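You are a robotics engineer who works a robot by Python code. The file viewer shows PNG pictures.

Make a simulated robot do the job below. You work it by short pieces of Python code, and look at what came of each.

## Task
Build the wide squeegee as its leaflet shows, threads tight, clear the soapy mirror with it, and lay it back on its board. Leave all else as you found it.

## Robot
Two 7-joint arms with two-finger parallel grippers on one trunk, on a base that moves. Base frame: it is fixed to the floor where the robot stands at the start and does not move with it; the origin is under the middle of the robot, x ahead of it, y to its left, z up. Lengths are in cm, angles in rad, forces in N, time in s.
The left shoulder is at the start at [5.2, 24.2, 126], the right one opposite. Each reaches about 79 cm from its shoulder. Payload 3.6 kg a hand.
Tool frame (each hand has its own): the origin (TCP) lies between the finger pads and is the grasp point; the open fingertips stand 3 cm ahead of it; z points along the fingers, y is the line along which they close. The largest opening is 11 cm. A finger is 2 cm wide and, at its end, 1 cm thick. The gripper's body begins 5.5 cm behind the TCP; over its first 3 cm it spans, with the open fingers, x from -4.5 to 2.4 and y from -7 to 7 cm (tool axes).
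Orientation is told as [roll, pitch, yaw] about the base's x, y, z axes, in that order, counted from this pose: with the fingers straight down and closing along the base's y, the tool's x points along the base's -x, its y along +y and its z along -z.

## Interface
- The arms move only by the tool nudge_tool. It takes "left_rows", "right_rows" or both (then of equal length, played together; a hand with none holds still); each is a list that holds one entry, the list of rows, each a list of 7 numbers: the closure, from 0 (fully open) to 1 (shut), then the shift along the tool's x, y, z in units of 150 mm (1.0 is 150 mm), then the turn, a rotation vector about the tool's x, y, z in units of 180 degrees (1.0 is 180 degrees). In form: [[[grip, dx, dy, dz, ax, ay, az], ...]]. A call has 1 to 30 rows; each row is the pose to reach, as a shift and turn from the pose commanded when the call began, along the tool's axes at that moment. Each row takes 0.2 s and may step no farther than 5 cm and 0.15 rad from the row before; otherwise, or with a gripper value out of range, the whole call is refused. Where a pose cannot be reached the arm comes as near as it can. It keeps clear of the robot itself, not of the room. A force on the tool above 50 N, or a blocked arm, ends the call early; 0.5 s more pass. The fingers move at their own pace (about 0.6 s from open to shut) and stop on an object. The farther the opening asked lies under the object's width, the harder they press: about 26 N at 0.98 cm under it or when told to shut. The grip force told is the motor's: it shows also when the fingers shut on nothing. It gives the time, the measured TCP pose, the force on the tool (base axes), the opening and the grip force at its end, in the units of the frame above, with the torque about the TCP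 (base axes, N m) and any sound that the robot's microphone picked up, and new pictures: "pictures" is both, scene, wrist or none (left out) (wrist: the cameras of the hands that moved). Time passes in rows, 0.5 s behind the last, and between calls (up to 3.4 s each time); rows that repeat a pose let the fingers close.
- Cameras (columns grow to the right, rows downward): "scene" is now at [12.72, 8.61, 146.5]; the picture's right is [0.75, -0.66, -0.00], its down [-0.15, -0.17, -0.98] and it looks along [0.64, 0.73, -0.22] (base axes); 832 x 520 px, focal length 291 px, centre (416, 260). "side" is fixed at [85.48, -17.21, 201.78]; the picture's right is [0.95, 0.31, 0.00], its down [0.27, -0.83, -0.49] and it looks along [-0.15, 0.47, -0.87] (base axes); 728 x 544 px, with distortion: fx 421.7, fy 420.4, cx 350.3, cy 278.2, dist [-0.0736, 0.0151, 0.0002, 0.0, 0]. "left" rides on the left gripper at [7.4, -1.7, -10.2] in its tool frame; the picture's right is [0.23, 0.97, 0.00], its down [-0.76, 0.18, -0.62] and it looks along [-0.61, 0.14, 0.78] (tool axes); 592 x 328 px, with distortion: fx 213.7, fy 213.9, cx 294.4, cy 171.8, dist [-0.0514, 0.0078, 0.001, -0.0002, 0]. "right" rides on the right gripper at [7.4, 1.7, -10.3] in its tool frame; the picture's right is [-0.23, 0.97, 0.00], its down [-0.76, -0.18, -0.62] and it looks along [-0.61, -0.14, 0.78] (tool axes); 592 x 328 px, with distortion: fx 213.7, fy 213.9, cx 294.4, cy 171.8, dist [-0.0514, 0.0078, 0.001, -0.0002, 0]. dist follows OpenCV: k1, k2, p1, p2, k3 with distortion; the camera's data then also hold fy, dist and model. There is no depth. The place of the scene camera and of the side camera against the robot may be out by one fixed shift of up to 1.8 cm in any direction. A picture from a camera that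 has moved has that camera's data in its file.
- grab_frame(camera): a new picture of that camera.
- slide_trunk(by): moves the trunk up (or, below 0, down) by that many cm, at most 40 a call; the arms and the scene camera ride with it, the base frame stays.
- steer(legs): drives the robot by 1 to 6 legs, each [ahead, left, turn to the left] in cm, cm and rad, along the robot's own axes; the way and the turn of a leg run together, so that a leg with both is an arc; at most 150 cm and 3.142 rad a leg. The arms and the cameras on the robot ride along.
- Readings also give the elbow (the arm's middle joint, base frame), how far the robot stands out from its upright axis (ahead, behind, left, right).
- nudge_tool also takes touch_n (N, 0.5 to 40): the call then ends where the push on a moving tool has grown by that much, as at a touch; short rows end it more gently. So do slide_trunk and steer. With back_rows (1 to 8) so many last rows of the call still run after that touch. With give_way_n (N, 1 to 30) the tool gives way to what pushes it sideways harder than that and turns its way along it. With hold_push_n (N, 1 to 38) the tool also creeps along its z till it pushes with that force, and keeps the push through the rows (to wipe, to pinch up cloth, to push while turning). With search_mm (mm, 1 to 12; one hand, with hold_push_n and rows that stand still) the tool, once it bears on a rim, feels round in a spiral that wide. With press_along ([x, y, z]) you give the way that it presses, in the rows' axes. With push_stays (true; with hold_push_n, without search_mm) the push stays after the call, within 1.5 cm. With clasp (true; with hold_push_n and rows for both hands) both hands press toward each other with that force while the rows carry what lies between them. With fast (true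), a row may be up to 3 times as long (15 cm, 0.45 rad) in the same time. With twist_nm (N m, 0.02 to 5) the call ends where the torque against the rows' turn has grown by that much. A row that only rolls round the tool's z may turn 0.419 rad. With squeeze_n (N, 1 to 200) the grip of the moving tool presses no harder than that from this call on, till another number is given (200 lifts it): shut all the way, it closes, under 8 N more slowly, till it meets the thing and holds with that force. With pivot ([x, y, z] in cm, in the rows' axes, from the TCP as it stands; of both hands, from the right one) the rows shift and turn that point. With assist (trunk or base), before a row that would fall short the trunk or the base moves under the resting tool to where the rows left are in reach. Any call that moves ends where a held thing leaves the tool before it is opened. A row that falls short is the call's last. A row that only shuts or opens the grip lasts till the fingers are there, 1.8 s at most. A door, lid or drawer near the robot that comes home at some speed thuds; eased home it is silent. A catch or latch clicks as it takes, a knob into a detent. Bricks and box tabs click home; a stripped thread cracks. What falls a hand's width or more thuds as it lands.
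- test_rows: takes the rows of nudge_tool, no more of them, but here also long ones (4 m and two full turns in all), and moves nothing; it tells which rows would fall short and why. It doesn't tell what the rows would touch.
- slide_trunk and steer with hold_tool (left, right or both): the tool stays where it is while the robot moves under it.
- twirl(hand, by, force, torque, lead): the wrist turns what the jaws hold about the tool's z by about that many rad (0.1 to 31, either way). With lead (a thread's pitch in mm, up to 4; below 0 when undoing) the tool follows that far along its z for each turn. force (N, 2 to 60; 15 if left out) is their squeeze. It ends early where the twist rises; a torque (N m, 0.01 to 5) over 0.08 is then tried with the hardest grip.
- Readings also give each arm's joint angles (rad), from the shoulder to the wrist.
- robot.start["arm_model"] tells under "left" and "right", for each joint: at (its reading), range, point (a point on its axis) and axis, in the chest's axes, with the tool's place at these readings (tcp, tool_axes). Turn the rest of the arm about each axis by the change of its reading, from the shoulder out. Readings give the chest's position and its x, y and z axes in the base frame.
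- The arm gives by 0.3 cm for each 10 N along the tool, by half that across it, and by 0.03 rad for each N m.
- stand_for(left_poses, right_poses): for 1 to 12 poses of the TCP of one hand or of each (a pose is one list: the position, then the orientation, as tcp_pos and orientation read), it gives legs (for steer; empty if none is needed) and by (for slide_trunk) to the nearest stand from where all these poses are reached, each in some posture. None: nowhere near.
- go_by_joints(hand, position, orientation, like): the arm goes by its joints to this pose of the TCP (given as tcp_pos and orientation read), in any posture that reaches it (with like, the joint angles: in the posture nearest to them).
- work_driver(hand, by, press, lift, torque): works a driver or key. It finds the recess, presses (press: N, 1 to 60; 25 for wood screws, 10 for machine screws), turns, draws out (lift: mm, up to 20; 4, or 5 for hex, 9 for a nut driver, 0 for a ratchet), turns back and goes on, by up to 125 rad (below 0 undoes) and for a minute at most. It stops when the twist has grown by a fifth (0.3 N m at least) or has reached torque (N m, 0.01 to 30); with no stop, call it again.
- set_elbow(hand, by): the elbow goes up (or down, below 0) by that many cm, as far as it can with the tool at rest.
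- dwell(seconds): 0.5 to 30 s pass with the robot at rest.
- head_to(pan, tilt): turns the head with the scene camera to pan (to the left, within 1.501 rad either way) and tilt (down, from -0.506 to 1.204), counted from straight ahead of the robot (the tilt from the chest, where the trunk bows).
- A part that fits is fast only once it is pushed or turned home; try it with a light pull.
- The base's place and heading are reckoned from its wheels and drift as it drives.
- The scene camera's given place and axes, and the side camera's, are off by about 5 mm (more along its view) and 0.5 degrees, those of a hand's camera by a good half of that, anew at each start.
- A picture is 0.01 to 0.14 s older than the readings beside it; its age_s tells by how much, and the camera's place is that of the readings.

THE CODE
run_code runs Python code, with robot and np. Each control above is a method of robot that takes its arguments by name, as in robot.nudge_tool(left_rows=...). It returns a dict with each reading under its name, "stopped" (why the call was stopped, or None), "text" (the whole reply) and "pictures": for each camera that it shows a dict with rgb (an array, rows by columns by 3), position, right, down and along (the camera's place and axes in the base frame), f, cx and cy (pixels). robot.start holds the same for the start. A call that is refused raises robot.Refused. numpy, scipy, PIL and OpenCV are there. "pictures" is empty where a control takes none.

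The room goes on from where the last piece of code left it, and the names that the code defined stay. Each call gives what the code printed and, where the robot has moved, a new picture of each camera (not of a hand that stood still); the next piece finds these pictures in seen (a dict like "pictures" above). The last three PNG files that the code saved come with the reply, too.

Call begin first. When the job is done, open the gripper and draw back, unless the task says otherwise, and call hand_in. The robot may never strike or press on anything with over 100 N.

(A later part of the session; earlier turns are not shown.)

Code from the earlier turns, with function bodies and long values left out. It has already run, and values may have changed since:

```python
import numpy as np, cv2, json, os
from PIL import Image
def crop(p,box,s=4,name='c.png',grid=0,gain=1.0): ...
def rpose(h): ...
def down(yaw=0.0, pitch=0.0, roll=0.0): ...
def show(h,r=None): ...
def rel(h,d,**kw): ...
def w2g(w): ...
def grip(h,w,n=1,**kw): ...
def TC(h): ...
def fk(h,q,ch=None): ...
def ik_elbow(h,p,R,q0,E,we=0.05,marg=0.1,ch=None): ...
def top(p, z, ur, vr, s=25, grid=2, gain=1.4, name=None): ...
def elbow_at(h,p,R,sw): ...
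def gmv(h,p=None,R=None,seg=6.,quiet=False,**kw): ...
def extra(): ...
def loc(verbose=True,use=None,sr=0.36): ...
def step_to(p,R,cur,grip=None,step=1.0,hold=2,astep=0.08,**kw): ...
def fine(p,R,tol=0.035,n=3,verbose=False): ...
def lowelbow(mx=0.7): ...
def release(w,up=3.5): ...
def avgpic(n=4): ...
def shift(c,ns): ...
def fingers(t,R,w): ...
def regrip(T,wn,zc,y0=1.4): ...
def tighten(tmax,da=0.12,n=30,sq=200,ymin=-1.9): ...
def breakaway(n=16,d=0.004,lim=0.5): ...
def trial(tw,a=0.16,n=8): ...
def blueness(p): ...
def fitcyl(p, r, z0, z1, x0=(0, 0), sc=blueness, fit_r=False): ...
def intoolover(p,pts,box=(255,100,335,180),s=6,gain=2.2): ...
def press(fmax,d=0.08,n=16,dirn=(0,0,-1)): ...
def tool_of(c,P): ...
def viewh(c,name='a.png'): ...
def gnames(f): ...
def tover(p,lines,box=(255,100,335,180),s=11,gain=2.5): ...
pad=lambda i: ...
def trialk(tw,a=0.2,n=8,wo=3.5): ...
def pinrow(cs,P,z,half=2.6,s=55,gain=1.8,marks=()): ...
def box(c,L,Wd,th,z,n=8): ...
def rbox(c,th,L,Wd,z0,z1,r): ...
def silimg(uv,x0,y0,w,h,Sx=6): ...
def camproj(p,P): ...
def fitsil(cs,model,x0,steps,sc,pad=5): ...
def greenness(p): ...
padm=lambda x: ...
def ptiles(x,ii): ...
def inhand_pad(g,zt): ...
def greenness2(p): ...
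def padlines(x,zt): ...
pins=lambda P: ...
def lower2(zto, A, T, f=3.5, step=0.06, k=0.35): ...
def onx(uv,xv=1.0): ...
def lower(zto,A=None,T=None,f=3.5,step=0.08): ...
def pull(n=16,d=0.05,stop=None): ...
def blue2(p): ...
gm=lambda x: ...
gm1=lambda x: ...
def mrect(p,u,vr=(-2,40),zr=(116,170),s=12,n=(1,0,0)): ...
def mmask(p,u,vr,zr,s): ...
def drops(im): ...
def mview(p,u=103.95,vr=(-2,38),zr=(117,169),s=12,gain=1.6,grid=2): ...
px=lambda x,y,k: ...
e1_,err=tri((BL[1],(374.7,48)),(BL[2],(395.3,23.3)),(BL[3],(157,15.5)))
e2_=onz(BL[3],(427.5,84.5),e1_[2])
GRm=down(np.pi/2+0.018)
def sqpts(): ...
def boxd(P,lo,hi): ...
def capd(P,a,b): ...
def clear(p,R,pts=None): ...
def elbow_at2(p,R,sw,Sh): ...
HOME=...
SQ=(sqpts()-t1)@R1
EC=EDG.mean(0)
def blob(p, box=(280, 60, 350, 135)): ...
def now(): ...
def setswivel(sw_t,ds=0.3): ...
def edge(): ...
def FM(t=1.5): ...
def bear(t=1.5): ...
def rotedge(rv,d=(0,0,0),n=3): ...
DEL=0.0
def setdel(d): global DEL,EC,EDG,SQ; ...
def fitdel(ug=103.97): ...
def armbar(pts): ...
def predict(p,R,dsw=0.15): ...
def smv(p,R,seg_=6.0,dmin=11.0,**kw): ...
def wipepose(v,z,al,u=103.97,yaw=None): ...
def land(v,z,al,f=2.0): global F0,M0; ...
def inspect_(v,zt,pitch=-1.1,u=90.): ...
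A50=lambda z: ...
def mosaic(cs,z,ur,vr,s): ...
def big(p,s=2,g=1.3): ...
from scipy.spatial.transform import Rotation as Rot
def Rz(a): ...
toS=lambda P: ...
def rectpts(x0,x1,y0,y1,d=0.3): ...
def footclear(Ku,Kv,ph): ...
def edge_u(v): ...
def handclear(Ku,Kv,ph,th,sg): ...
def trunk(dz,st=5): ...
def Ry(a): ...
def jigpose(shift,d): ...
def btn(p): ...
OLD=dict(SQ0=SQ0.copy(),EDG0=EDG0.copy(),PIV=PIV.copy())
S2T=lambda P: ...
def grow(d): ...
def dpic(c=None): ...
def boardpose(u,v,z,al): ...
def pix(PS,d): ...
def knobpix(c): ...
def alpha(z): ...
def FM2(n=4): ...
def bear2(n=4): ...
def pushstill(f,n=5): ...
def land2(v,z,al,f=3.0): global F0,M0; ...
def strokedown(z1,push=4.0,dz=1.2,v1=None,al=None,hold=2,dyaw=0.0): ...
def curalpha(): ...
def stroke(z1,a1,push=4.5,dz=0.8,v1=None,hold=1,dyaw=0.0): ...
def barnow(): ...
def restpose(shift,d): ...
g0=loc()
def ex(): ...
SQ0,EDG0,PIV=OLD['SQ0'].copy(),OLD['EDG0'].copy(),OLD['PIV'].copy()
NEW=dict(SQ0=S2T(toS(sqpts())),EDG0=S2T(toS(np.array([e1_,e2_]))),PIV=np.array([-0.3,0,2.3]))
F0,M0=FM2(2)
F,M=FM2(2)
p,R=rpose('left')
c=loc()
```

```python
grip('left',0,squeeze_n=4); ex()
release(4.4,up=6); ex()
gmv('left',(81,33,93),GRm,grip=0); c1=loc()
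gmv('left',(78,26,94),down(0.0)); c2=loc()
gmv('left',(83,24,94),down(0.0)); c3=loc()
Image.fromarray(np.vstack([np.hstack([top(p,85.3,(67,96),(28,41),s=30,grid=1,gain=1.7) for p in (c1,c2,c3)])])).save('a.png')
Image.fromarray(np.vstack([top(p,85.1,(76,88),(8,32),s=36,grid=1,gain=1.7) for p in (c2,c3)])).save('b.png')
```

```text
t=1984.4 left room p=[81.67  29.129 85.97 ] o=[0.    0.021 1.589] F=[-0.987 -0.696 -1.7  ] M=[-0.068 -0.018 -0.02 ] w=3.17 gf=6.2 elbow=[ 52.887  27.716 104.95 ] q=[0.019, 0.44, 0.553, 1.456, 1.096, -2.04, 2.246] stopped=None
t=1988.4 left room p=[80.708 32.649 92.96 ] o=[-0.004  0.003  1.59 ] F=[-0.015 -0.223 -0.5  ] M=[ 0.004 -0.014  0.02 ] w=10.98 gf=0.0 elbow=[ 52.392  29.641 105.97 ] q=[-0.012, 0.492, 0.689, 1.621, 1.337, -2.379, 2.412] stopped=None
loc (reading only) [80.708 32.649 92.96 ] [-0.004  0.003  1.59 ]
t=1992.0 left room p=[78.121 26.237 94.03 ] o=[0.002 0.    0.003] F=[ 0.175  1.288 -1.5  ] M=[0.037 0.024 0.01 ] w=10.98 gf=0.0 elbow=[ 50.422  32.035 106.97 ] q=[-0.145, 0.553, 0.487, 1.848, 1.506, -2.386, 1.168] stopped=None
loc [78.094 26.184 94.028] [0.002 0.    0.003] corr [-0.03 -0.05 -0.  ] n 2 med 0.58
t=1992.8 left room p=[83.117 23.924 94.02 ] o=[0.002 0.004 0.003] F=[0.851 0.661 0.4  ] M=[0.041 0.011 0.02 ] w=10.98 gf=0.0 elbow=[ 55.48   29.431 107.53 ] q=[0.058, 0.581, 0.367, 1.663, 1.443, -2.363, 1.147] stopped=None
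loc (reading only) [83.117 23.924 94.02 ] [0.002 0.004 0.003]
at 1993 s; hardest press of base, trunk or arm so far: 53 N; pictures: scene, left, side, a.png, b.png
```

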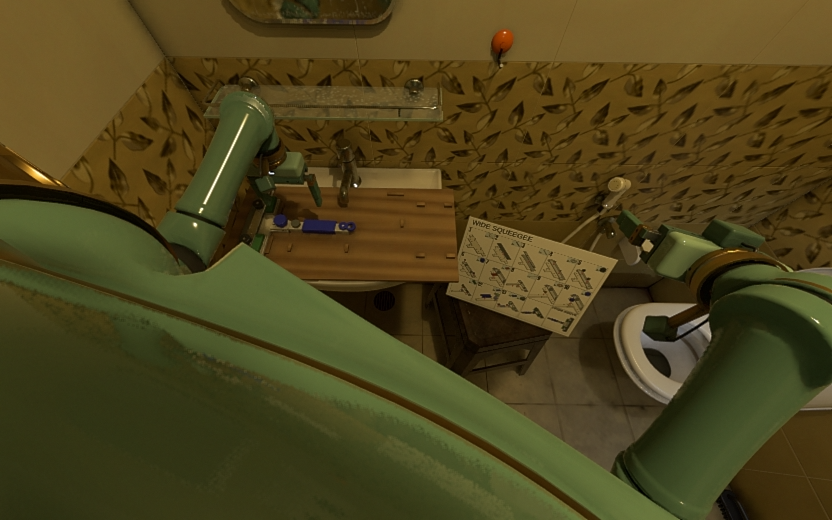

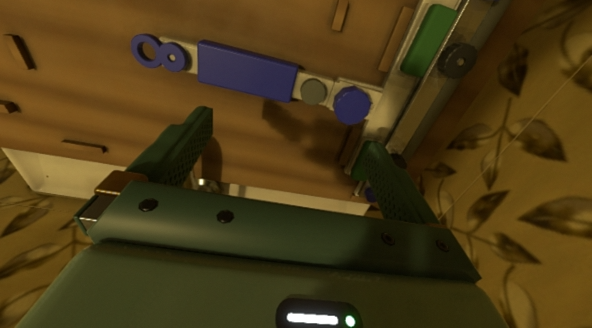

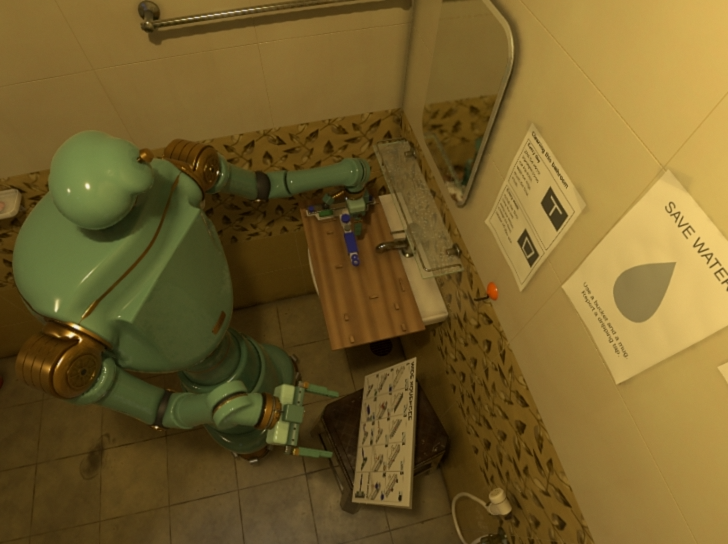

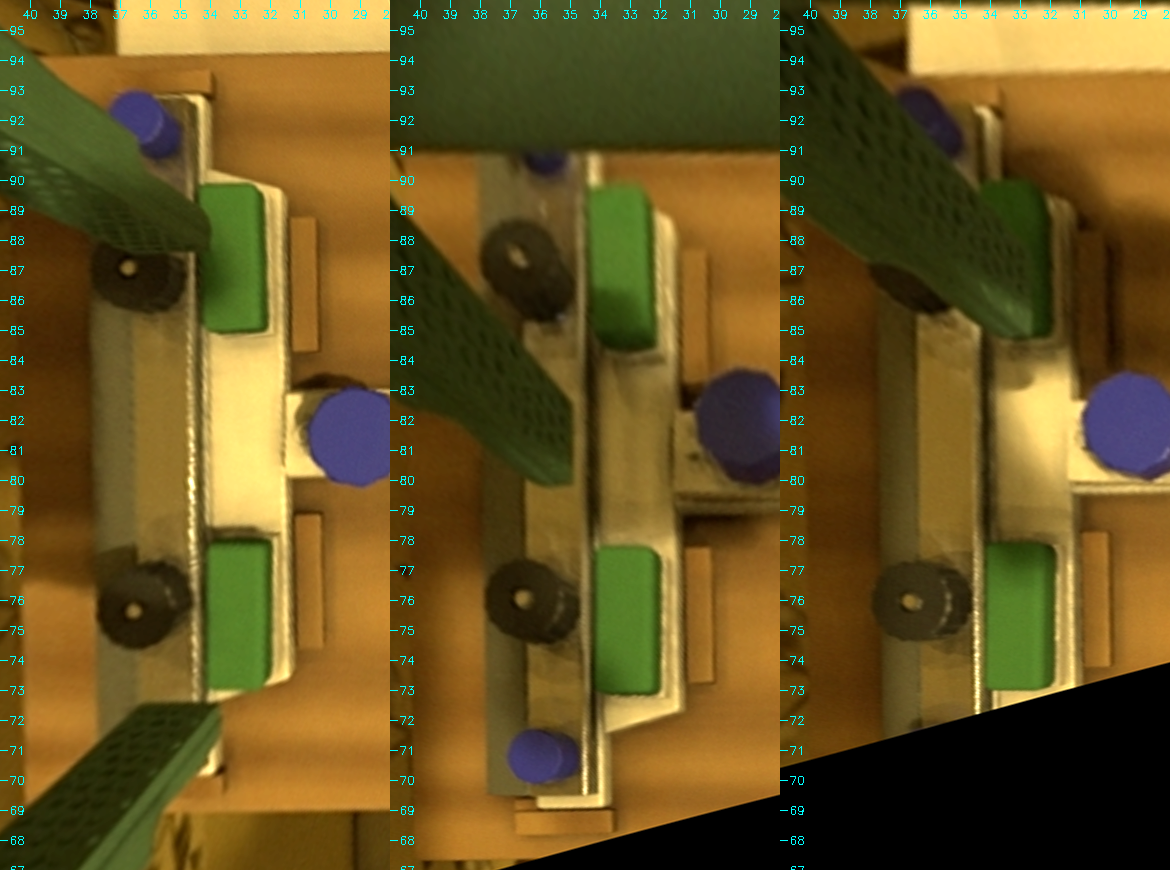

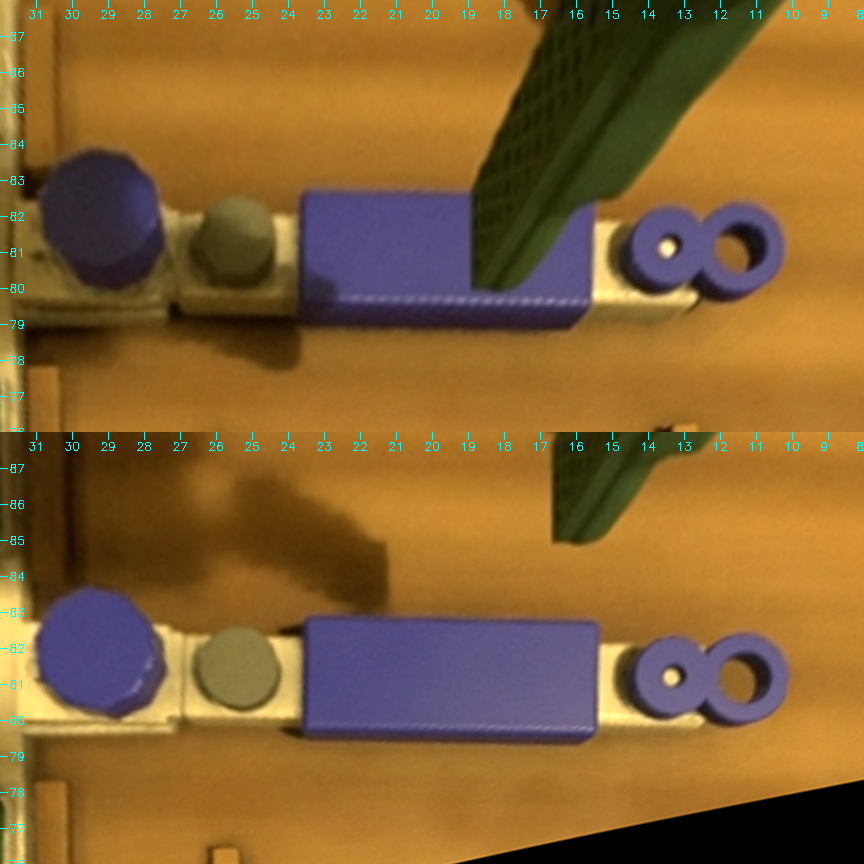

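```python
def pressat(u,v,zt,R,fmax=16):
    off=-R@np.array([0,0,3.15])
    p0=rpose('left')[0]
    if p0[2]<91.3: rel('left',(0,0,91.5-p0[2]),step=0.8,quiet=True)
    gmv('left',np.array([u,v,88.4])+off,R,quiet=True)
    c=fine(np.array([u,v,zt+1.2])+off,R,tol=0.08,n=2)
    r=rel('left',(0,0,-1.8),step=0.08,touch_n=4,quiet=True); print('touch tip z %.2f'%(rpose('left')[0][2]-off[2]),extra()[:60])
    c=press(fmax); 
    rel('left',(0,0,1.5),step=0.3,quiet=True); ex()
    return c
grip('left',0,squeeze_n=30)
ca_=pressat(75.5,33.15,85.1,down(0,0))
cb_=pressat(87.5,33.3,85.1,down(0,-0.08))
Image.fromarray(np.vstack([big(ca_,2,1.7),big(cb_,2,1.7)])).save('a.png')
```

```text
t=1993.7 left room p=[83.152 23.903 94.02 ] o=[ 0.001  0.003 -0.   ] F=[ 0.223 -0.015 -0.2  ] M=[-0.004  0.014  0.01 ] w=0.01 gf=20.3 elbow=[ 55.48   29.431 107.53 ] q=[0.059, 0.583, 0.365, 1.662, 1.443, -2.361, 1.145] stopped=None
fine [75.545 33.172 89.49 ] [0.001 0.004 0.001] err [-0.045 -0.022 -0.04 ] [-0.001 -0.004 -0.001]
touch tip z 85.30 heard: snap | stopped in row 16 (left hand): the force on th
[(88.47, 2.9), (88.47, 3.8), (88.47, 5.8), (88.47, 8.6), (88.47, 11.5), (88.47, 10.5), (88.46, 13.1), (88.46, 13.8), (88.46, 15.3), (88.46, 17.4)]
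fine [87.286 33.234 89.32 ] [-0.002 -0.083  0.007] err [-0.037  0.066  0.12 ] [ 0.002  0.003 -0.007]
touch tip z 85.37 heard: snap | stopped in row 15 (left hand): the force on th
[(88.51, 0.7), (88.51, 2.3), (88.5, 5.3), (88.5, 6.4), (88.5, 6.8), (88.5, 9.3), (88.5, 12.4), (88.5, 14.8), (88.5, 15.6), (88.5, 15.9), (88.49, 20.5)]
at 2026 s; hardest press of base, trunk or arm so far: 53 N; pictures: scene, left, side, a.png
```

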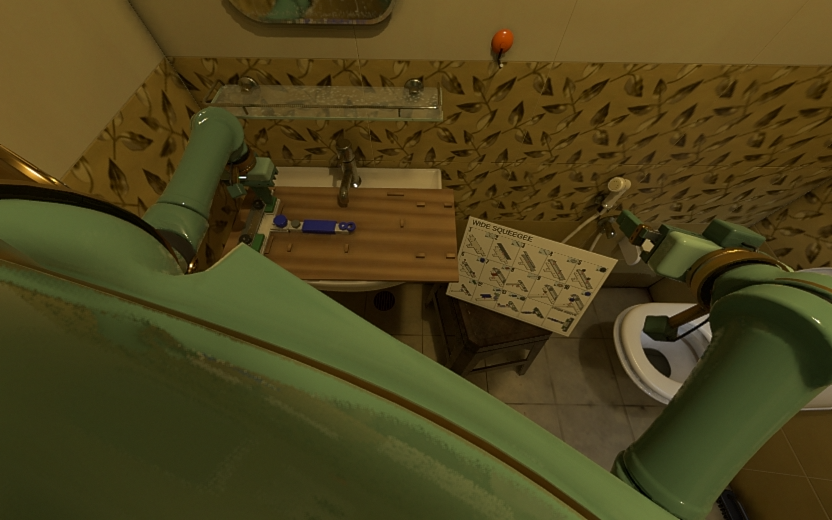

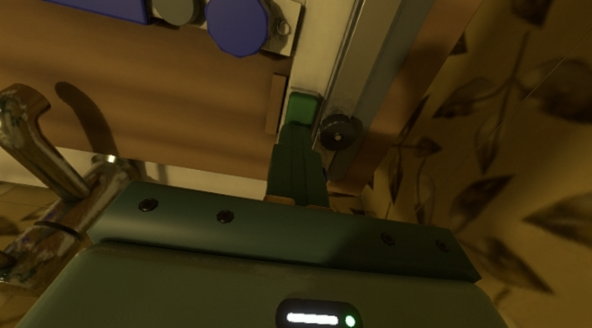

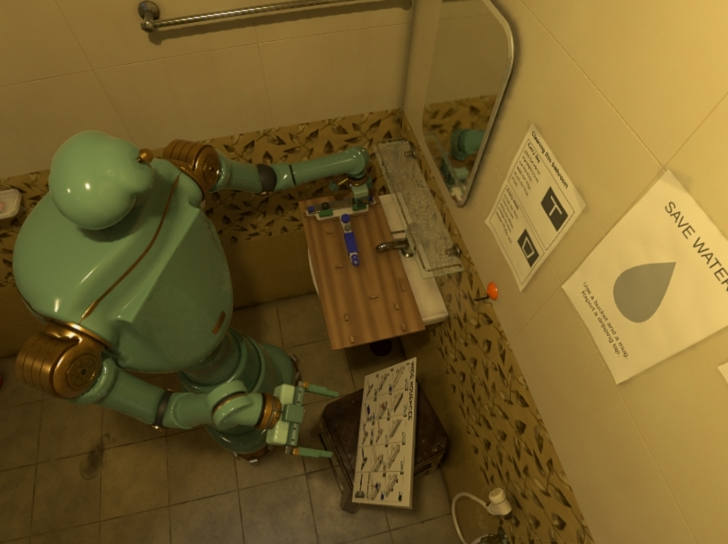

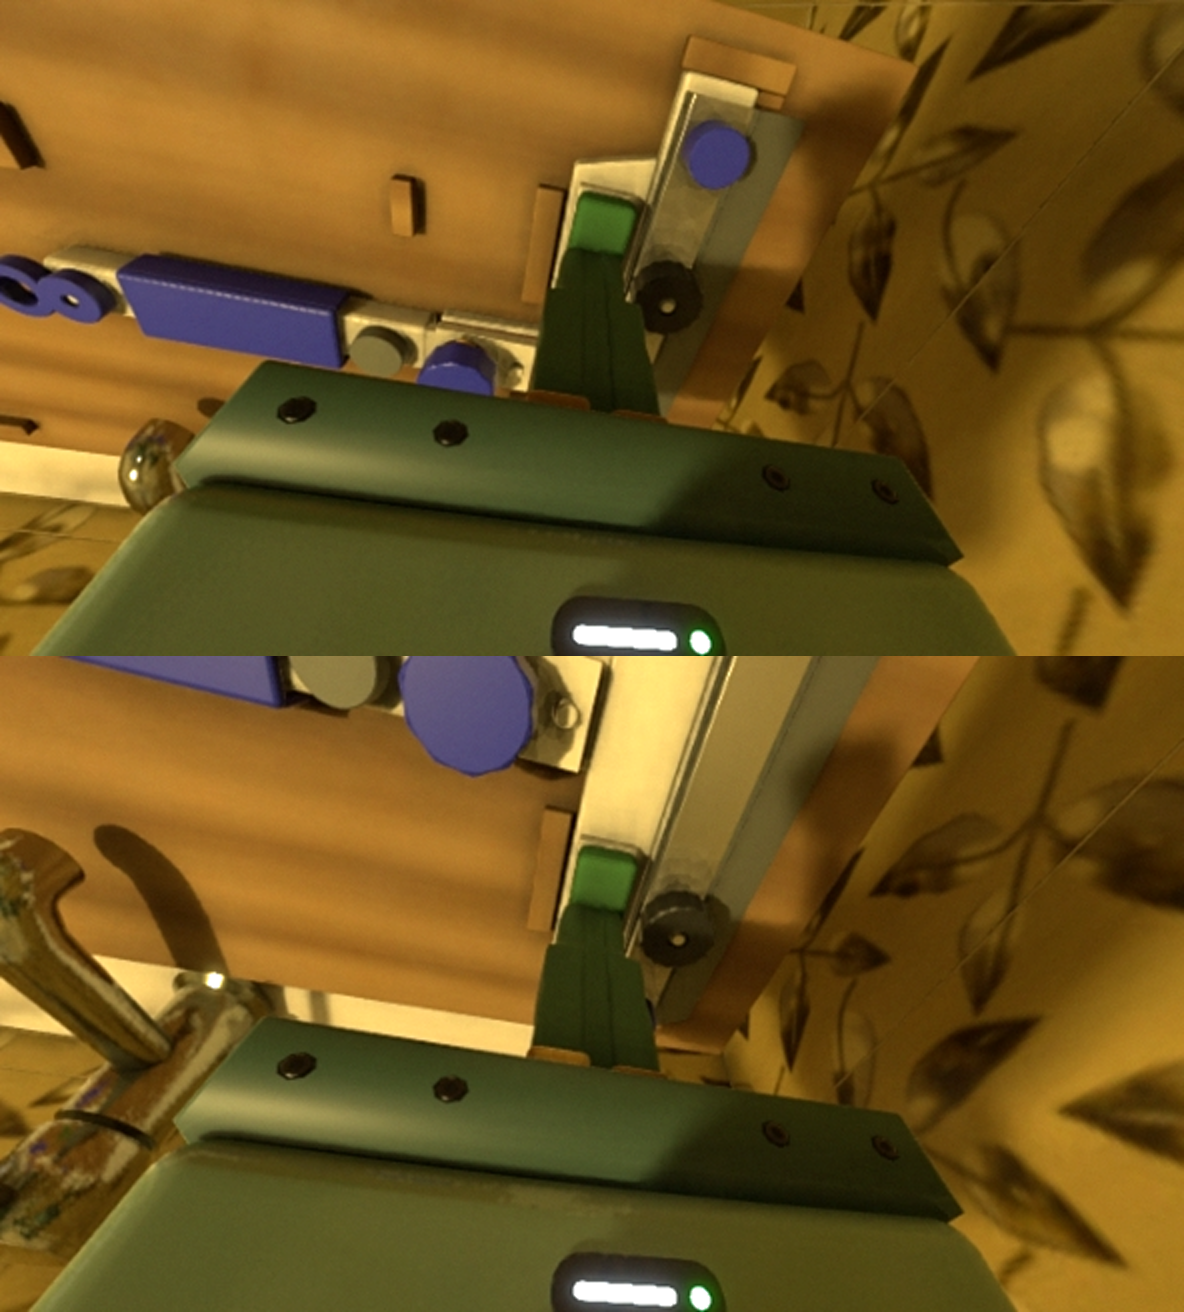

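```python
def freehand():
    global SQ
    SQ=np.vstack([np.tile([0,0,3.15],(13,1)),[[0,6.5,3.15],[0,-6.5,3.15]]])
gmv('left',(82,30,93),down(0,-0.1)); freehand()
smv((78,22,104),down(0,-0.4),grip=0); smv((84,20,120),down(0,-0.9))
IN2=[]
for p,R in [((90,24,128),down(0,-1.15)),((90,22,142),down(0,-1.2)),((90,20,156),down(0,-1.2)),((90,8,156),down(0,-1.2)),((90,8,142),down(0,-1.2)),((90,8,128),down(0,-1.15))]:
    smv(p,R); IN2.append(loc(False))
for c in IN2: print(c['position'].round(1))
ims=[mview(c,vr=(-2,32),zr=(c['position'][2]-10,c['position'][2]+12),s=22,gain=1.8) for c in IN2]
Image.fromarray(np.vstack([np.hstack([ims[2],ims[3]]),np.hstack([ims[1],ims[4]]),np.hstack([ims[0],ims[5]])])).save('a.png')
```

```text
t=2026.8 left room p=[81.942 29.909 93.14 ] o=[ 0.004 -0.096 -0.003] F=[-0.488  0.75   0.3  ] M=[-0.021  0.024  0.   ] w=0.01 gf=20.2 elbow=[ 51.525  31.841 107.01 ] q=[-0.103, 0.562, 0.553, 1.703, 1.311, -2.152, 0.867] stopped=None
t=2030.0 left room p=[ 78.016  22.161 103.86 ] o=[-0.001 -0.399  0.001] F=[-0.146 -0.842  0.3  ] M=[ 0.004 -0.014 -0.01 ] w=11.01 gf=0.0 elbow=[ 47.857  31.672 106.28 ] q=[-0.216, 0.494, 0.567, 2.313, 1.386, -2.33, 1.265] stopped=None
   swivel 0.61 bar 32.6
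t=2033.7 left room p=[ 84.117  19.873 119.93 ] o=[ 0.002 -0.9    0.004] F=[0.253 0.431 0.2  ] M=[ 0.019  0.012 -0.01 ] w=11.01 gf=0.0 elbow=[ 56.175  31.527 108.58 ] q=[0.059, 0.641, 0.56, 2.459, 1.257, -2.271, 1.281] stopped=None
   swivel 0.53 bar 29.6
t=2036.2 left room p=[ 90.109  23.988 128.23 ] o=[-0.002 -1.145  0.001] F=[ 0.28  -0.512 -0.1  ] M=[-0.012  0.019  0.02 ] w=11.01 gf=0.0 elbow=[ 59.756  31.468 111.08 ] q=[0.208, 0.726, 0.658, 2.295, 1.112, -1.969, 0.963] stopped=None
   swivel 0.44 bar 23.7
t=2040.3 left room p=[ 89.923  21.93  142.13 ] o=[-0.001 -1.203  0.002] F=[-0.381  0.339 -0.2  ] M=[-0.041 -0.011  0.02 ] w=11.01 gf=0.0 elbow=[ 67.392  34.076 123.28 ] q=[0.717, 1.059, 0.33, 2.175, 1.461, -2.295, 1.339] stopped=None
   swivel 0.54 bar 19.2
t=2044.0 left room p=[ 89.966  19.748 156.02 ] o=[ 0.002 -1.199 -0.008] F=[-0.44  -0.553  0.1  ] M=[-0.005 -0.009  0.03 ] w=11.01 gf=0.0 elbow=[ 71.065  31.008 136.35 ] q=[1.686, 1.075, -0.415, 1.81, 1.716, -2.536, 1.492] stopped=None
   swivel 0.54 bar 15.0
t=2048.6 left room p=[ 89.934   8.062 155.8  ] o=[ 0.001 -1.199 -0.001] F=[ 0.366 -0.562 -0.2  ] M=[ 0.001  0.022 -0.01 ] w=11.01 gf=0.0 elbow=[ 72.86   25.645 139.97 ] q=[1.873, 0.906, -0.803, 1.805, 1.705, -2.562, 1.803] stopped=None
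   swivel 0.93 bar 19.8
t=2052.0 left room p=[ 89.804   7.998 142.07 ] o=[ 0.001 -1.201  0.002] F=[-0.166 -0.482 -0.8  ] M=[ 0.01   0.017 -0.03 ] w=11.01 gf=0.1 elbow=[ 70.568  31.96  133.24 ] q=[1.501, 1.147, -0.815, 2.169, 1.471, -2.272, 1.887] stopped=None
   swivel 1.15 bar 20.6
t=2055.2 left room p=[ 90.065   7.811 128.06 ] o=[-0.002 -1.151 -0.001] F=[ 0.345 -0.202  0.2  ] M=[0.014 0.004 0.01 ] w=11.01 gf=0.1 elbow=[ 67.588  35.676 129.54 ] q=[1.143, 1.285, -0.923, 2.304, 1.086, -1.948, 1.97] stopped=None
   swivel 1.37 bar 22.7
[ 77.8  22.4 125.8]
[ 77.7  20.3 139. ]
[ 77.8  18.2 152.9]
[ 77.7   6.4 152.7]
[ 77.6   6.3 138.9]
[ 77.7   6.2 125.5]
at 2055 s; hardest press of base, trunk or arm so far: 53 N; pictures: scene, left, side, a.png
```

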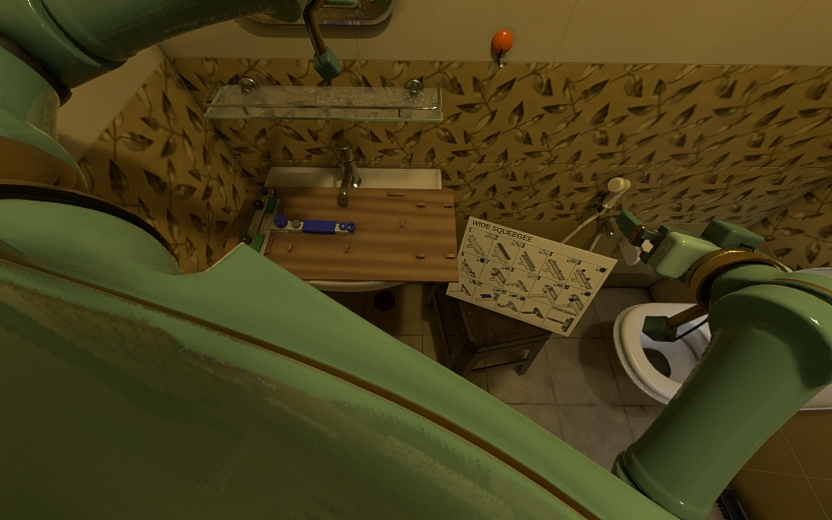

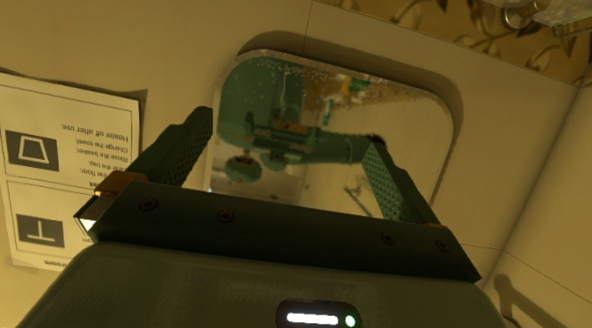

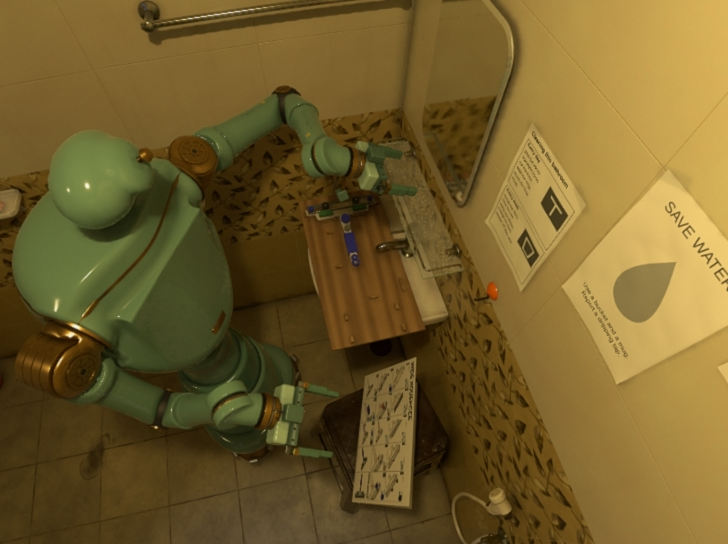

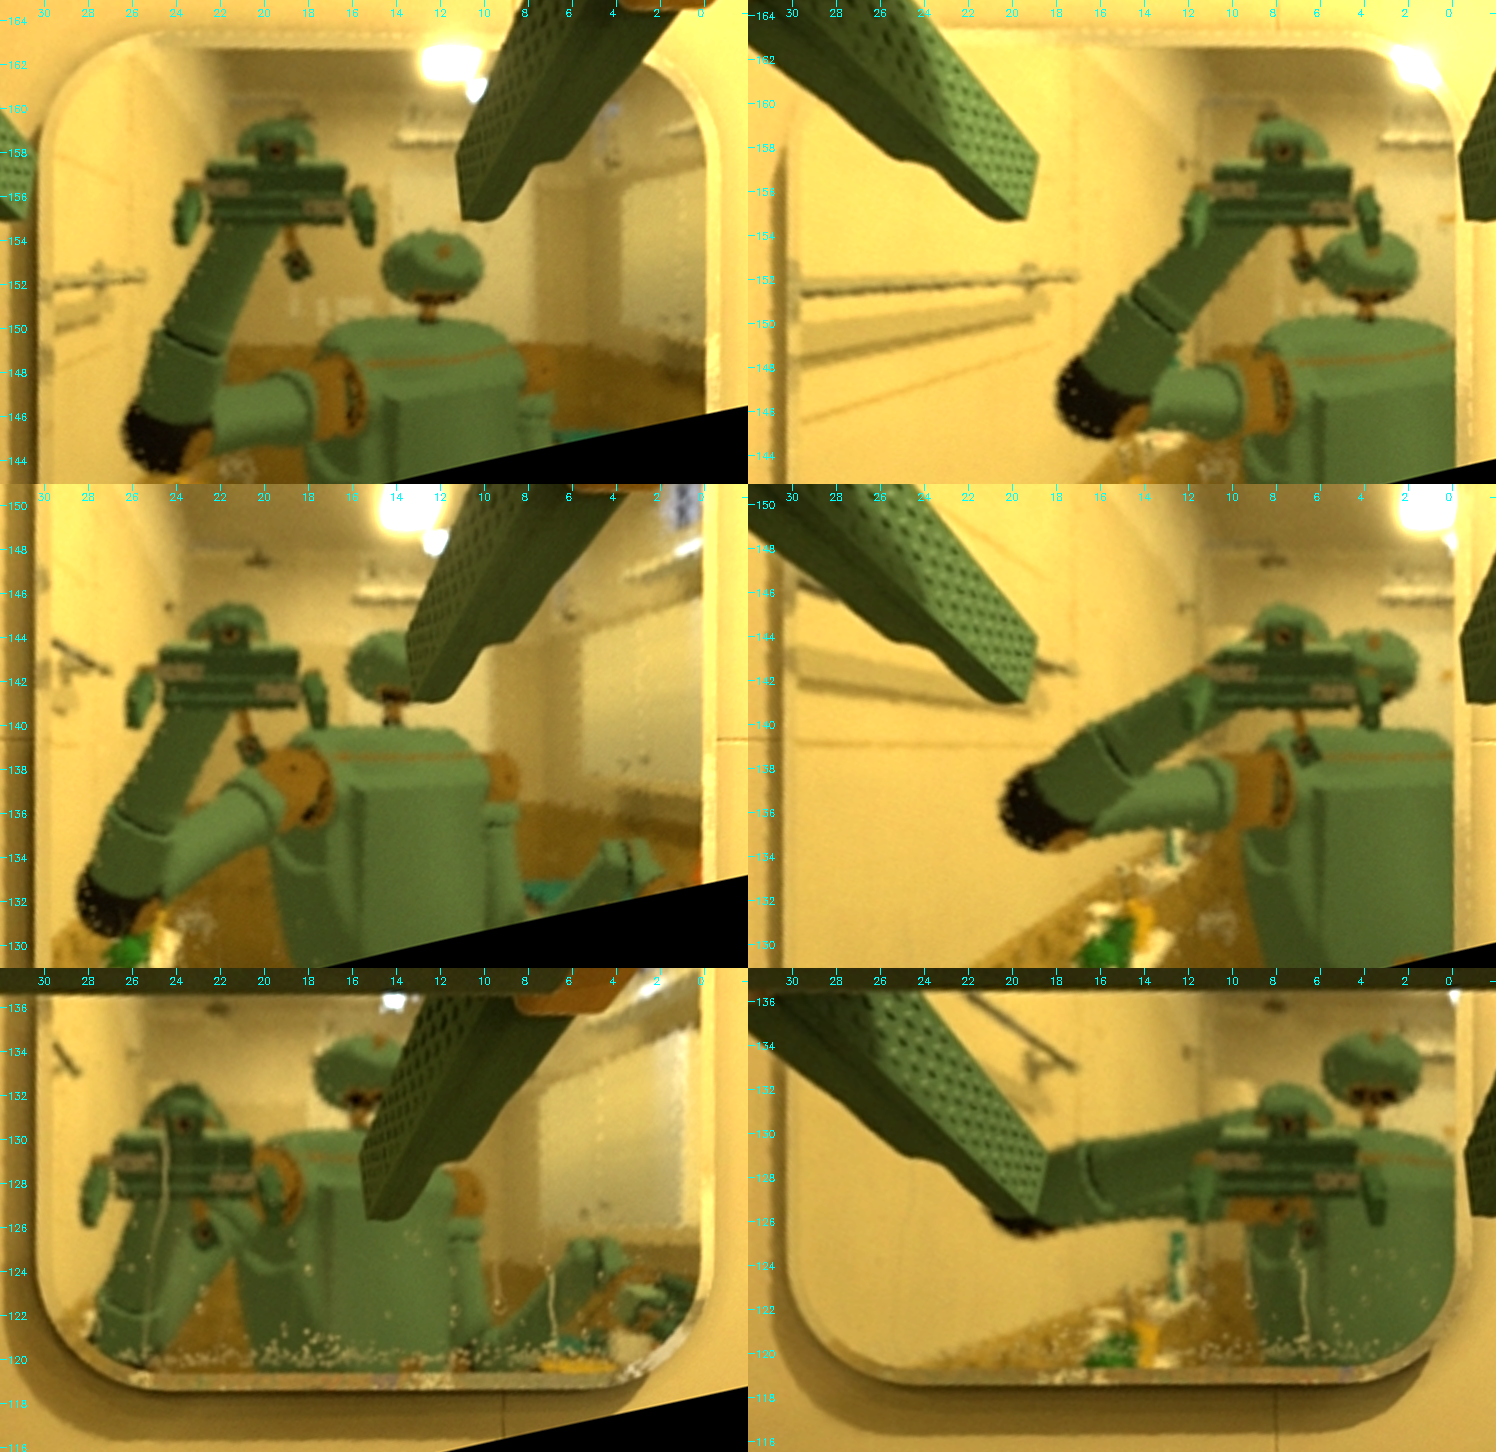

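```python
SQ0,EDG0,PIV=NEW['SQ0'].copy(),NEW['EDG0'].copy(),NEW['PIV'].copy(); setdel(0.025)
def Rx(a): return Rot.from_rotvec([a,0,0]).as_matrix()
def sidepose(v,z,al,u=103.97,rho=np.pi/2,yaw=0.0,pit=0.0):
    # rho: turn in the glass plane (pi/2: head left, handle right)
    R=Rz(yaw)@Ry(pit)@Rx(-rho)@down(0,-(np.pi/2-al-DEL)); return np.array([u,v,z])-R@EC,R
p,R=sidepose(30,130,np.radians(38)); print(p,R.round(2))
ch=None
for rho in (90,75,60):
 for v in (30,20,10,-1):
  for sw in (0.2,0.5,0.8):
    p,R=sidepose(v,130,np.radians(38),rho=np.radians(rho)); q,e=ik_elbow('left',p,R,np.array([0.4,0.8,0.3,2.0,0.2,-1.8,2.2]),elbow_at('left',p,R,sw),marg=0.02); pts=fk('left',q)[2]; c=clear(p,R,pts)
    print(rho,v,sw,p.round(1),q.round(2),'e %.2f'%e,'wrist',pts[5].round(0),'elb',pts[3].round(0),'bar %.1f'%armbar(pts),{k:c[k] for k in ('shelf','glass','lwall','upper','fore')})
```

```text
[ 96.854  25.144 130.01 ] [[-0.64  0.    0.77]
 [-0.77  0.   -0.64]
 [-0.   -1.   -0.  ]]
90 30 0.2 [ 96.9  25.1 130. ] [ 0.32  0.68  0.86  1.7   1.8  -1.39  1.3 ] e 0.00 wrist [ 82.  37. 130.] elb [ 61.  30. 111.] bar 21.6 {'shelf': 7.5, 'glass': 1.1, 'lwall': 13.3, 'upper': 27.4, 'fore': 12.9}
90 30 0.5 [ 96.9  25.1 130. ] [ 0.1   0.83  0.8   1.7   1.89 -1.1   1.22] e 0.00 wrist [ 82.  37. 130.] elb [ 59.  35. 113.] bar 21.6 {'shelf': 7.5, 'glass': 1.1, 'lwall': 13.3, 'upper': 30.1, 'fore': 12.9}
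90 30 0.8 [ 96.9  25.1 130. ] [-0.15  0.98  0.79  1.7   2.02 -0.83  1.1 ] e 0.00 wrist [ 82.  37. 130.] elb [ 56.  40. 117.] bar 21.6 {'shelf': 7.5, 'glass': 1.1, 'lwall': 13.3, 'upper': 31.9, 'fore': 12.9}
90 20 0.2 [ 96.9  15.1 130. ] [ 0.38  0.55  0.64  1.89  1.51 -1.27  1.44] e 0.00 wrist [ 82.  27. 130.] elb [ 62.  26. 109.] bar 25.9 {'shelf': 7.5, 'glass': 1.1, 'lwall': 23.3, 'upper': 31.3, 'fore': 12.9}
90 20 0.5 [ 96.9  15.1 130. ] [ 0.22  0.74  0.56  1.89  1.53 -0.99  1.46] e 0.00 wrist [ 82.  27. 130.] elb [ 60.  32. 112.] bar 25.9 {'shelf': 7.5, 'glass': 1.1, 'lwall': 23.3, 'upper': 34.1, 'fore': 12.9}
90 20 0.8 [ 96.9  15.1 130. ] [ 0.04  0.95  0.5   1.89  1.54 -0.7   1.47] e 0.00 wrist [ 82.  27. 130.] elb [ 59.  37. 116.] bar 25.9 {'shelf': 7.5, 'glass': 1.1, 'lwall': 23.3, 'upper': 35.7, 'fore': 12.9}
90 10 0.2 [ 96.9   5.1 130. ] [ 0.47  0.44  0.39  1.96  1.19 -1.18  1.59] e 0.00 wrist [ 82.  17. 130.] elb [ 63.  21. 109.] bar 32.5 {'shelf': 7.5, 'glass': 1.1, 'lwall': 33.3, 'upper': 31.9, 'fore': 12.9}
90 10 0.5 [ 96.9   5.1 130. ] [ 0.38  0.66  0.26  1.96  1.14 -0.94  1.72] e 0.00 wrist [ 82.  17. 130.] elb [ 63.  28. 111.] bar 32.5 {'shelf': 7.5, 'glass': 1.1, 'lwall': 33.3, 'upper': 34.1, 'fore': 12.9}
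90 10 0.8 [ 96.9   5.1 130. ] [ 0.32  0.9   0.13  1.96  1.03 -0.7   1.91] e 0.00 wrist [ 82.  17. 130.] elb [ 63.  33. 115.] bar 31.9 {'shelf': 7.5, 'glass': 1.1, 'lwall': 33.3, 'upper': 36.5, 'fore': 12.9}
90 -1 0.2 [ 96.9  -5.9 130. ] [ 0.6   0.31  0.12  1.91  0.83 -1.08  1.73] e 0.00 wrist [ 82.   6. 130.] elb [ 64.  15. 109.] bar 32.5 {'shelf': 7.5, 'glass': 1.1, 'lwall': 44.3, 'upper': 32.7, 'fore': 12.9}
90 -1 0.5 [ 96.9  -5.9 130. ] [ 0.59  0.55 -0.07  1.91  0.76 -0.92  1.97] e 0.00 wrist [ 82.   6. 130.] elb [ 66.  21. 111.] bar 32.5 {'shelf': 7.5, 'glass': 1.1, 'lwall': 44.3, 'upper': 34.1, 'fore': 12.9}
90 -1 0.8 [ 96.9  -5.9 130. ] [ 0.64  0.78 -0.28  1.91  0.63 -0.79  2.27] e 0.00 wrist [ 82.   6. 130.] elb [ 68.  27. 115.] bar 32.5 {'shelf': 7.5, 'glass': 1.1, 'lwall': 44.3, 'upper': 35.6, 'fore': 12.9}
75 30 0.2 [ 96.9  25.3 128.8] [ 0.35  0.71  0.84  1.71  1.74 -1.56  1.25] e 0.00 wrist [ 82.  37. 132.] elb [ 62.  30. 112.] bar 19.8 {'shelf': 7.0, 'glass': 1.1, 'lwall': 11.7, 'upper': 24.6, 'fore': 12.9}
75 30 0.5 [ 96.9  25.3 128.8] [ 0.12  0.86  0.79  1.71  1.8  -1.27  1.19] e 0.00 wrist [ 82.  37. 132.] elb [ 59.  36. 114.] bar 19.8 {'shelf': 7.0, 'glass': 1.1, 'lwall': 11.7, 'upper': 28.5, 'fore': 12.9}
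75 30 0.8 [ 96.9  25.3 128.8] [-0.14  1.01  0.8   1.71  1.9  -0.99  1.11] e 0.00 wrist [ 82.  37. 132.] elb [ 57.  40. 118.] bar 19.8 {'shelf': 7.0, 'glass': 1.1, 'lwall': 11.7, 'upper': 31.2, 'fore': 12.9}
75 20 0.2 [ 96.9  15.3 128.8] [ 0.42  0.58  0.63  1.89  1.48 -1.48  1.4 ] e 0.00 wrist [ 82.  27. 132.] elb [ 63.  26. 110.] bar 24.6 {'shelf': 7.0, 'glass': 1.1, 'lwall': 21.7, 'upper': 28.4, 'fore': 12.9}
75 20 0.5 [ 96.9  15.3 128.8] [ 0.26  0.77  0.54  1.89  1.49 -1.2   1.43] e 0.00 wrist [ 82.  27. 132.] elb [ 61.  32. 112.] bar 24.6 {'shelf': 7.0, 'glass': 1.1, 'lwall': 21.7, 'upper': 32.2, 'fore': 12.9}
75 20 0.8 [ 96.9  15.3 128.8] [ 0.08  0.98  0.49  1.89  1.5  -0.92  1.45] e 0.00 wrist [ 82.  27. 132.] elb [ 60.  37. 117.] bar 24.6 {'shelf': 7.0, 'glass': 1.1, 'lwall': 21.7, 'upper': 34.9, 'fore': 12.9}
75 10 0.2 [ 96.9   5.3 128.8] [ 0.52  0.46  0.38  1.97  1.19 -1.41  1.54] e 0.00 wrist [ 82.  17. 132.] elb [ 64.  21. 109.] bar 31.8 {'shelf': 7.0, 'glass': 1.1, 'lwall': 31.7, 'upper': 29.6, 'fore': 12.9}
75 10 0.5 [ 96.9   5.3 128.8] [ 0.44  0.69  0.24  1.97  1.17 -1.18  1.65] e 0.00 wrist [ 82.  17. 132.] elb [ 64.  27. 112.] bar 31.8 {'shelf': 7.0, 'glass': 1.1, 'lwall': 31.7, 'upper': 31.5, 'fore': 12.9}
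75 10 0.8 [ 96.9   5.3 128.8] [ 0.38  0.92  0.11  1.97  1.12 -0.94  1.79] e 0.00 wrist [ 82.  17. 132.] elb [ 64.  33. 116.] bar 31.5 {'shelf': 7.0, 'glass': 1.1, 'lwall': 31.7, 'upper': 33.9, 'fore': 12.9}
75 -1 0.2 [ 96.9  -5.7 128.8] [ 0.65  0.32  0.1   1.92  0.87 -1.33  1.66] e 0.00 wrist [ 82.   6. 132.] elb [ 66.  15. 110.] bar 32.5 {'shelf': 7.0, 'glass': 1.1, 'lwall': 42.7, 'upper': 29.9, 'fore': 12.9}
75 -1 0.5 [ 96.9  -5.7 128.8] [ 0.64  0.55 -0.08  1.92  0.85 -1.18  1.86] e 0.00 wrist [ 82.   6. 132.] elb [ 67.  21. 112.] bar 32.5 {'shelf': 7.0, 'glass': 1.1, 'lwall': 42.7, 'upper': 31.1, 'fore': 12.9}
75 -1 0.8 [ 96.9  -5.7 128.8] [ 0.7   0.78 -0.3   1.92  0.8  -1.02  2.08] e 0.00 wrist [ 82.   6. 132.] elb [ 69.  26. 116.] bar 32.5 {'shelf': 7.0, 'glass': 1.1, 'lwall': 42.7, 'upper': 32.7, 'fore': 12.9}
60 30 0.2 [ 96.9  25.8 127.6] [ 0.38  0.73  0.81  1.73  1.67 -1.73  1.19] e 0.00 wrist [ 82.  36. 134.] elb [ 63.  31. 113.] bar 18.4 {'shelf': 7.3, 'glass': 1.1, 'lwall': 10.6, 'upper': 21.2, 'fore': 12.9}
60 30 0.5 [ 96.9  25.8 127.6] [ 0.16  0.89  0.77  1.73  1.72 -1.44  1.15] e 0.00 wrist [ 82.  36. 134.] elb [ 60.  36. 115.] bar 18.4 {'shelf': 7.3, 'glass': 1.1, 'lwall': 10.6, 'upper': 26.2, 'fore': 12.9}
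60 30 0.8 [ 96.9  25.8 127.6] [-0.12  1.04  0.79  1.73  1.78 -1.15  1.1 ] e 0.00 wrist [ 82.  36. 134.] elb [ 58.  40. 119.] bar 18.4 {'shelf': 7.3, 'glass': 1.1, 'lwall': 10.6, 'upper': 30.1, 'fore': 12.9}
60 20 0.2 [ 96.9  15.8 127.6] [ 0.47  0.6   0.59  1.9   1.44 -1.68  1.35] e 0.00 wrist [ 82.  26. 134.] elb [ 64.  26. 111.] bar 23.7 {'shelf': 7.3, 'glass': 1.1, 'lwall': 20.6, 'upper': 24.4, 'fore': 12.9}
60 20 0.5 [ 96.9  15.8 127.6] [ 0.31  0.8   0.51  1.9   1.45 -1.41  1.39] e 0.00 wrist [ 82.  26. 134.] elb [ 62.  32. 113.] bar 23.7 {'shelf': 7.3, 'glass': 1.1, 'lwall': 20.6, 'upper': 29.5, 'fore': 12.9}
60 20 0.8 [ 96.9  15.8 127.6] [ 0.13  1.01  0.46  1.9   1.46 -1.13  1.42] e 0.00 wrist [ 82.  26. 134.] elb [ 61.  37. 117.] bar 23.7 {'shelf': 7.3, 'glass': 1.1, 'lwall': 20.6, 'upper': 32.9, 'fore': 12.9}
60 10 0.2 [ 96.9   5.8 127.6] [ 0.57  0.47  0.34  1.97  1.18 -1.64  1.49] e 0.00 wrist [ 82.  16. 134.] elb [ 65.  21. 110.] bar 31.4 {'shelf': 7.3, 'glass': 1.1, 'lwall': 30.6, 'upper': 27.2, 'fore': 12.9}
60 10 0.5 [ 96.9   5.8 127.6] [ 0.5   0.7   0.21  1.97  1.19 -1.42  1.6 ] e 0.00 wrist [ 82.  16. 134.] elb [ 65.  27. 113.] bar 31.4 {'shelf': 7.3, 'glass': 1.1, 'lwall': 30.6, 'upper': 29.1, 'fore': 12.9}
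60 10 0.8 [ 96.9   5.8 127.6] [ 0.45  0.94  0.06  1.97  1.17 -1.19  1.72] e 0.00 wrist [ 82.  16. 134.] elb [ 65.  33. 117.] bar 30.8 {'shelf': 7.3, 'glass': 1.1, 'lwall': 30.6, 'upper': 31.2, 'fore': 12.9}
60 -1 0.2 [ 96.9  -5.2 127.6] [ 0.7   0.32  0.08  1.91  0.88 -1.57  1.59] e 0.00 wrist [ 82.   5. 134.] elb [ 67.  14. 111.] bar 32.5 {'shelf': 7.3, 'glass': 1.1, 'lwall': 41.6, 'upper': 27.6, 'fore': 12.9}
60 -1 0.5 [ 96.9  -5.2 127.6] [ 0.7   0.55 -0.11  1.91  0.91 -1.43  1.77] e 0.00 wrist [ 82.   5. 134.] elb [ 68.  20. 113.] bar 32.5 {'shelf': 7.3, 'glass': 1.1, 'lwall': 41.6, 'upper': 28.2, 'fore': 12.9}
60 -1 0.8 [ 96.9  -5.2 127.6] [ 0.77  0.78 -0.34  1.91  0.92 -1.27  1.96] e 0.00 wrist [ 82.   5. 134.] elb [ 69.  26. 117.] bar 32.5 {'shelf': 7.3, 'glass': 1.1, 'lwall': 41.6, 'upper': 29.6, 'fore': 12.9}
at 2055 s; hardest press of base, trunk or arm so far: 53 N; pictures: none, as the robot has not moved
```

```python
freehand(); lowelbow(0.8)
smv((82,14,118),down(0,-0.8)); smv((78,22,104),down(0,-0.3)); smv((79,26,95),down(0.8,0)); 
gmv('left',(81.65,29.2,92),GRm,grip=w2g(4.3))
c=fine((81.65,29.2,88.5),GRm,tol=0.08,n=2)
step_to(np.array([81.65,29.2,86.05]),GRm,c['tcp'],step=0.25,touch_n=5); show('left')
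g0=loc()
Image.fromarray(np.vstack([crop(x,(200,40,400,200),4,None,gain=2.0,grid=20) for x in (HOME['pic'],g0)])).save('a.png')
```

```text
t=2064.4 left room p=[ 81.938  13.998 118.17 ] o=[ 0.007 -0.802 -0.008] F=[0.699 0.402 0.5  ] M=[ 0.009 -0.005 -0.01 ] w=11.01 gf=0.0 elbow=[ 58.394  22.971 105.9  ] q=[0.265, 0.419, 0.337, 2.505, 1.41, -2.796, 1.588] stopped=None
   swivel 0.31 bar 32.5
t=2068.2 left room p=[ 77.929  21.992 103.97 ] o=[ 0.002 -0.297 -0.003] F=[ 0.259 -0.152 -0.3  ] M=[ 0.029 -0.029 -0.03 ] w=11.01 gf=0.1 elbow=[ 50.009  33.703 108.22 ] q=[-0.208, 0.607, 0.522, 2.26, 1.569, -2.426, 1.426] stopped=None
   swivel 0.70 bar 32.5
t=2071.2 left room p=[78.987 25.915 94.97 ] o=[0.002 0.005 0.798] F=[ 0.604 -0.354  0.7  ] M=[ 0.012 -0.019 -0.01 ] w=11.01 gf=0.2 elbow=[ 51.745  32.512 107.47 ] q=[-0.126, 0.595, 0.466, 1.84, 1.562, -2.407, 2.011] stopped=None
   swivel 0.70 bar 32.6
t=2073.9 left room p=[81.668 29.224 92.1  ] o=[0.002 0.005 1.588] F=[ 0.366 -0.562  0.3  ] M=[0.007 0.031 0.03 ] w=4.29 gf=0.0 elbow=[ 53.234  30.642 106.92 ] q=[-0.03, 0.555, 0.52, 1.621, 1.363, -2.274, 2.513] stopped=None
fine [81.6   29.286 88.24 ] [ 0.004 -0.004  1.586] err [ 0.05  -0.086  0.26 ] [-0.004 -0.004  0.003]
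t=2078.3 left room p=[81.829 29.083 86.28 ] o=[0.    0.001 1.587] F=[ 0.928 -0.196 -0.3  ] M=[-0.004  0.014  0.01 ] w=4.29 gf=0.0 elbow=[ 52.81   29.662 105.74 ] q=[-0.019, 0.518, 0.463, 1.457, 1.154, -1.993, 2.306] stopped=None
loc (reading only) [81.829 29.083 86.28 ] [0.    0.001 1.587]
at 2078 s; hardest press of base, trunk or arm so far: 53 N; pictures: scene, left, side, a.png
```

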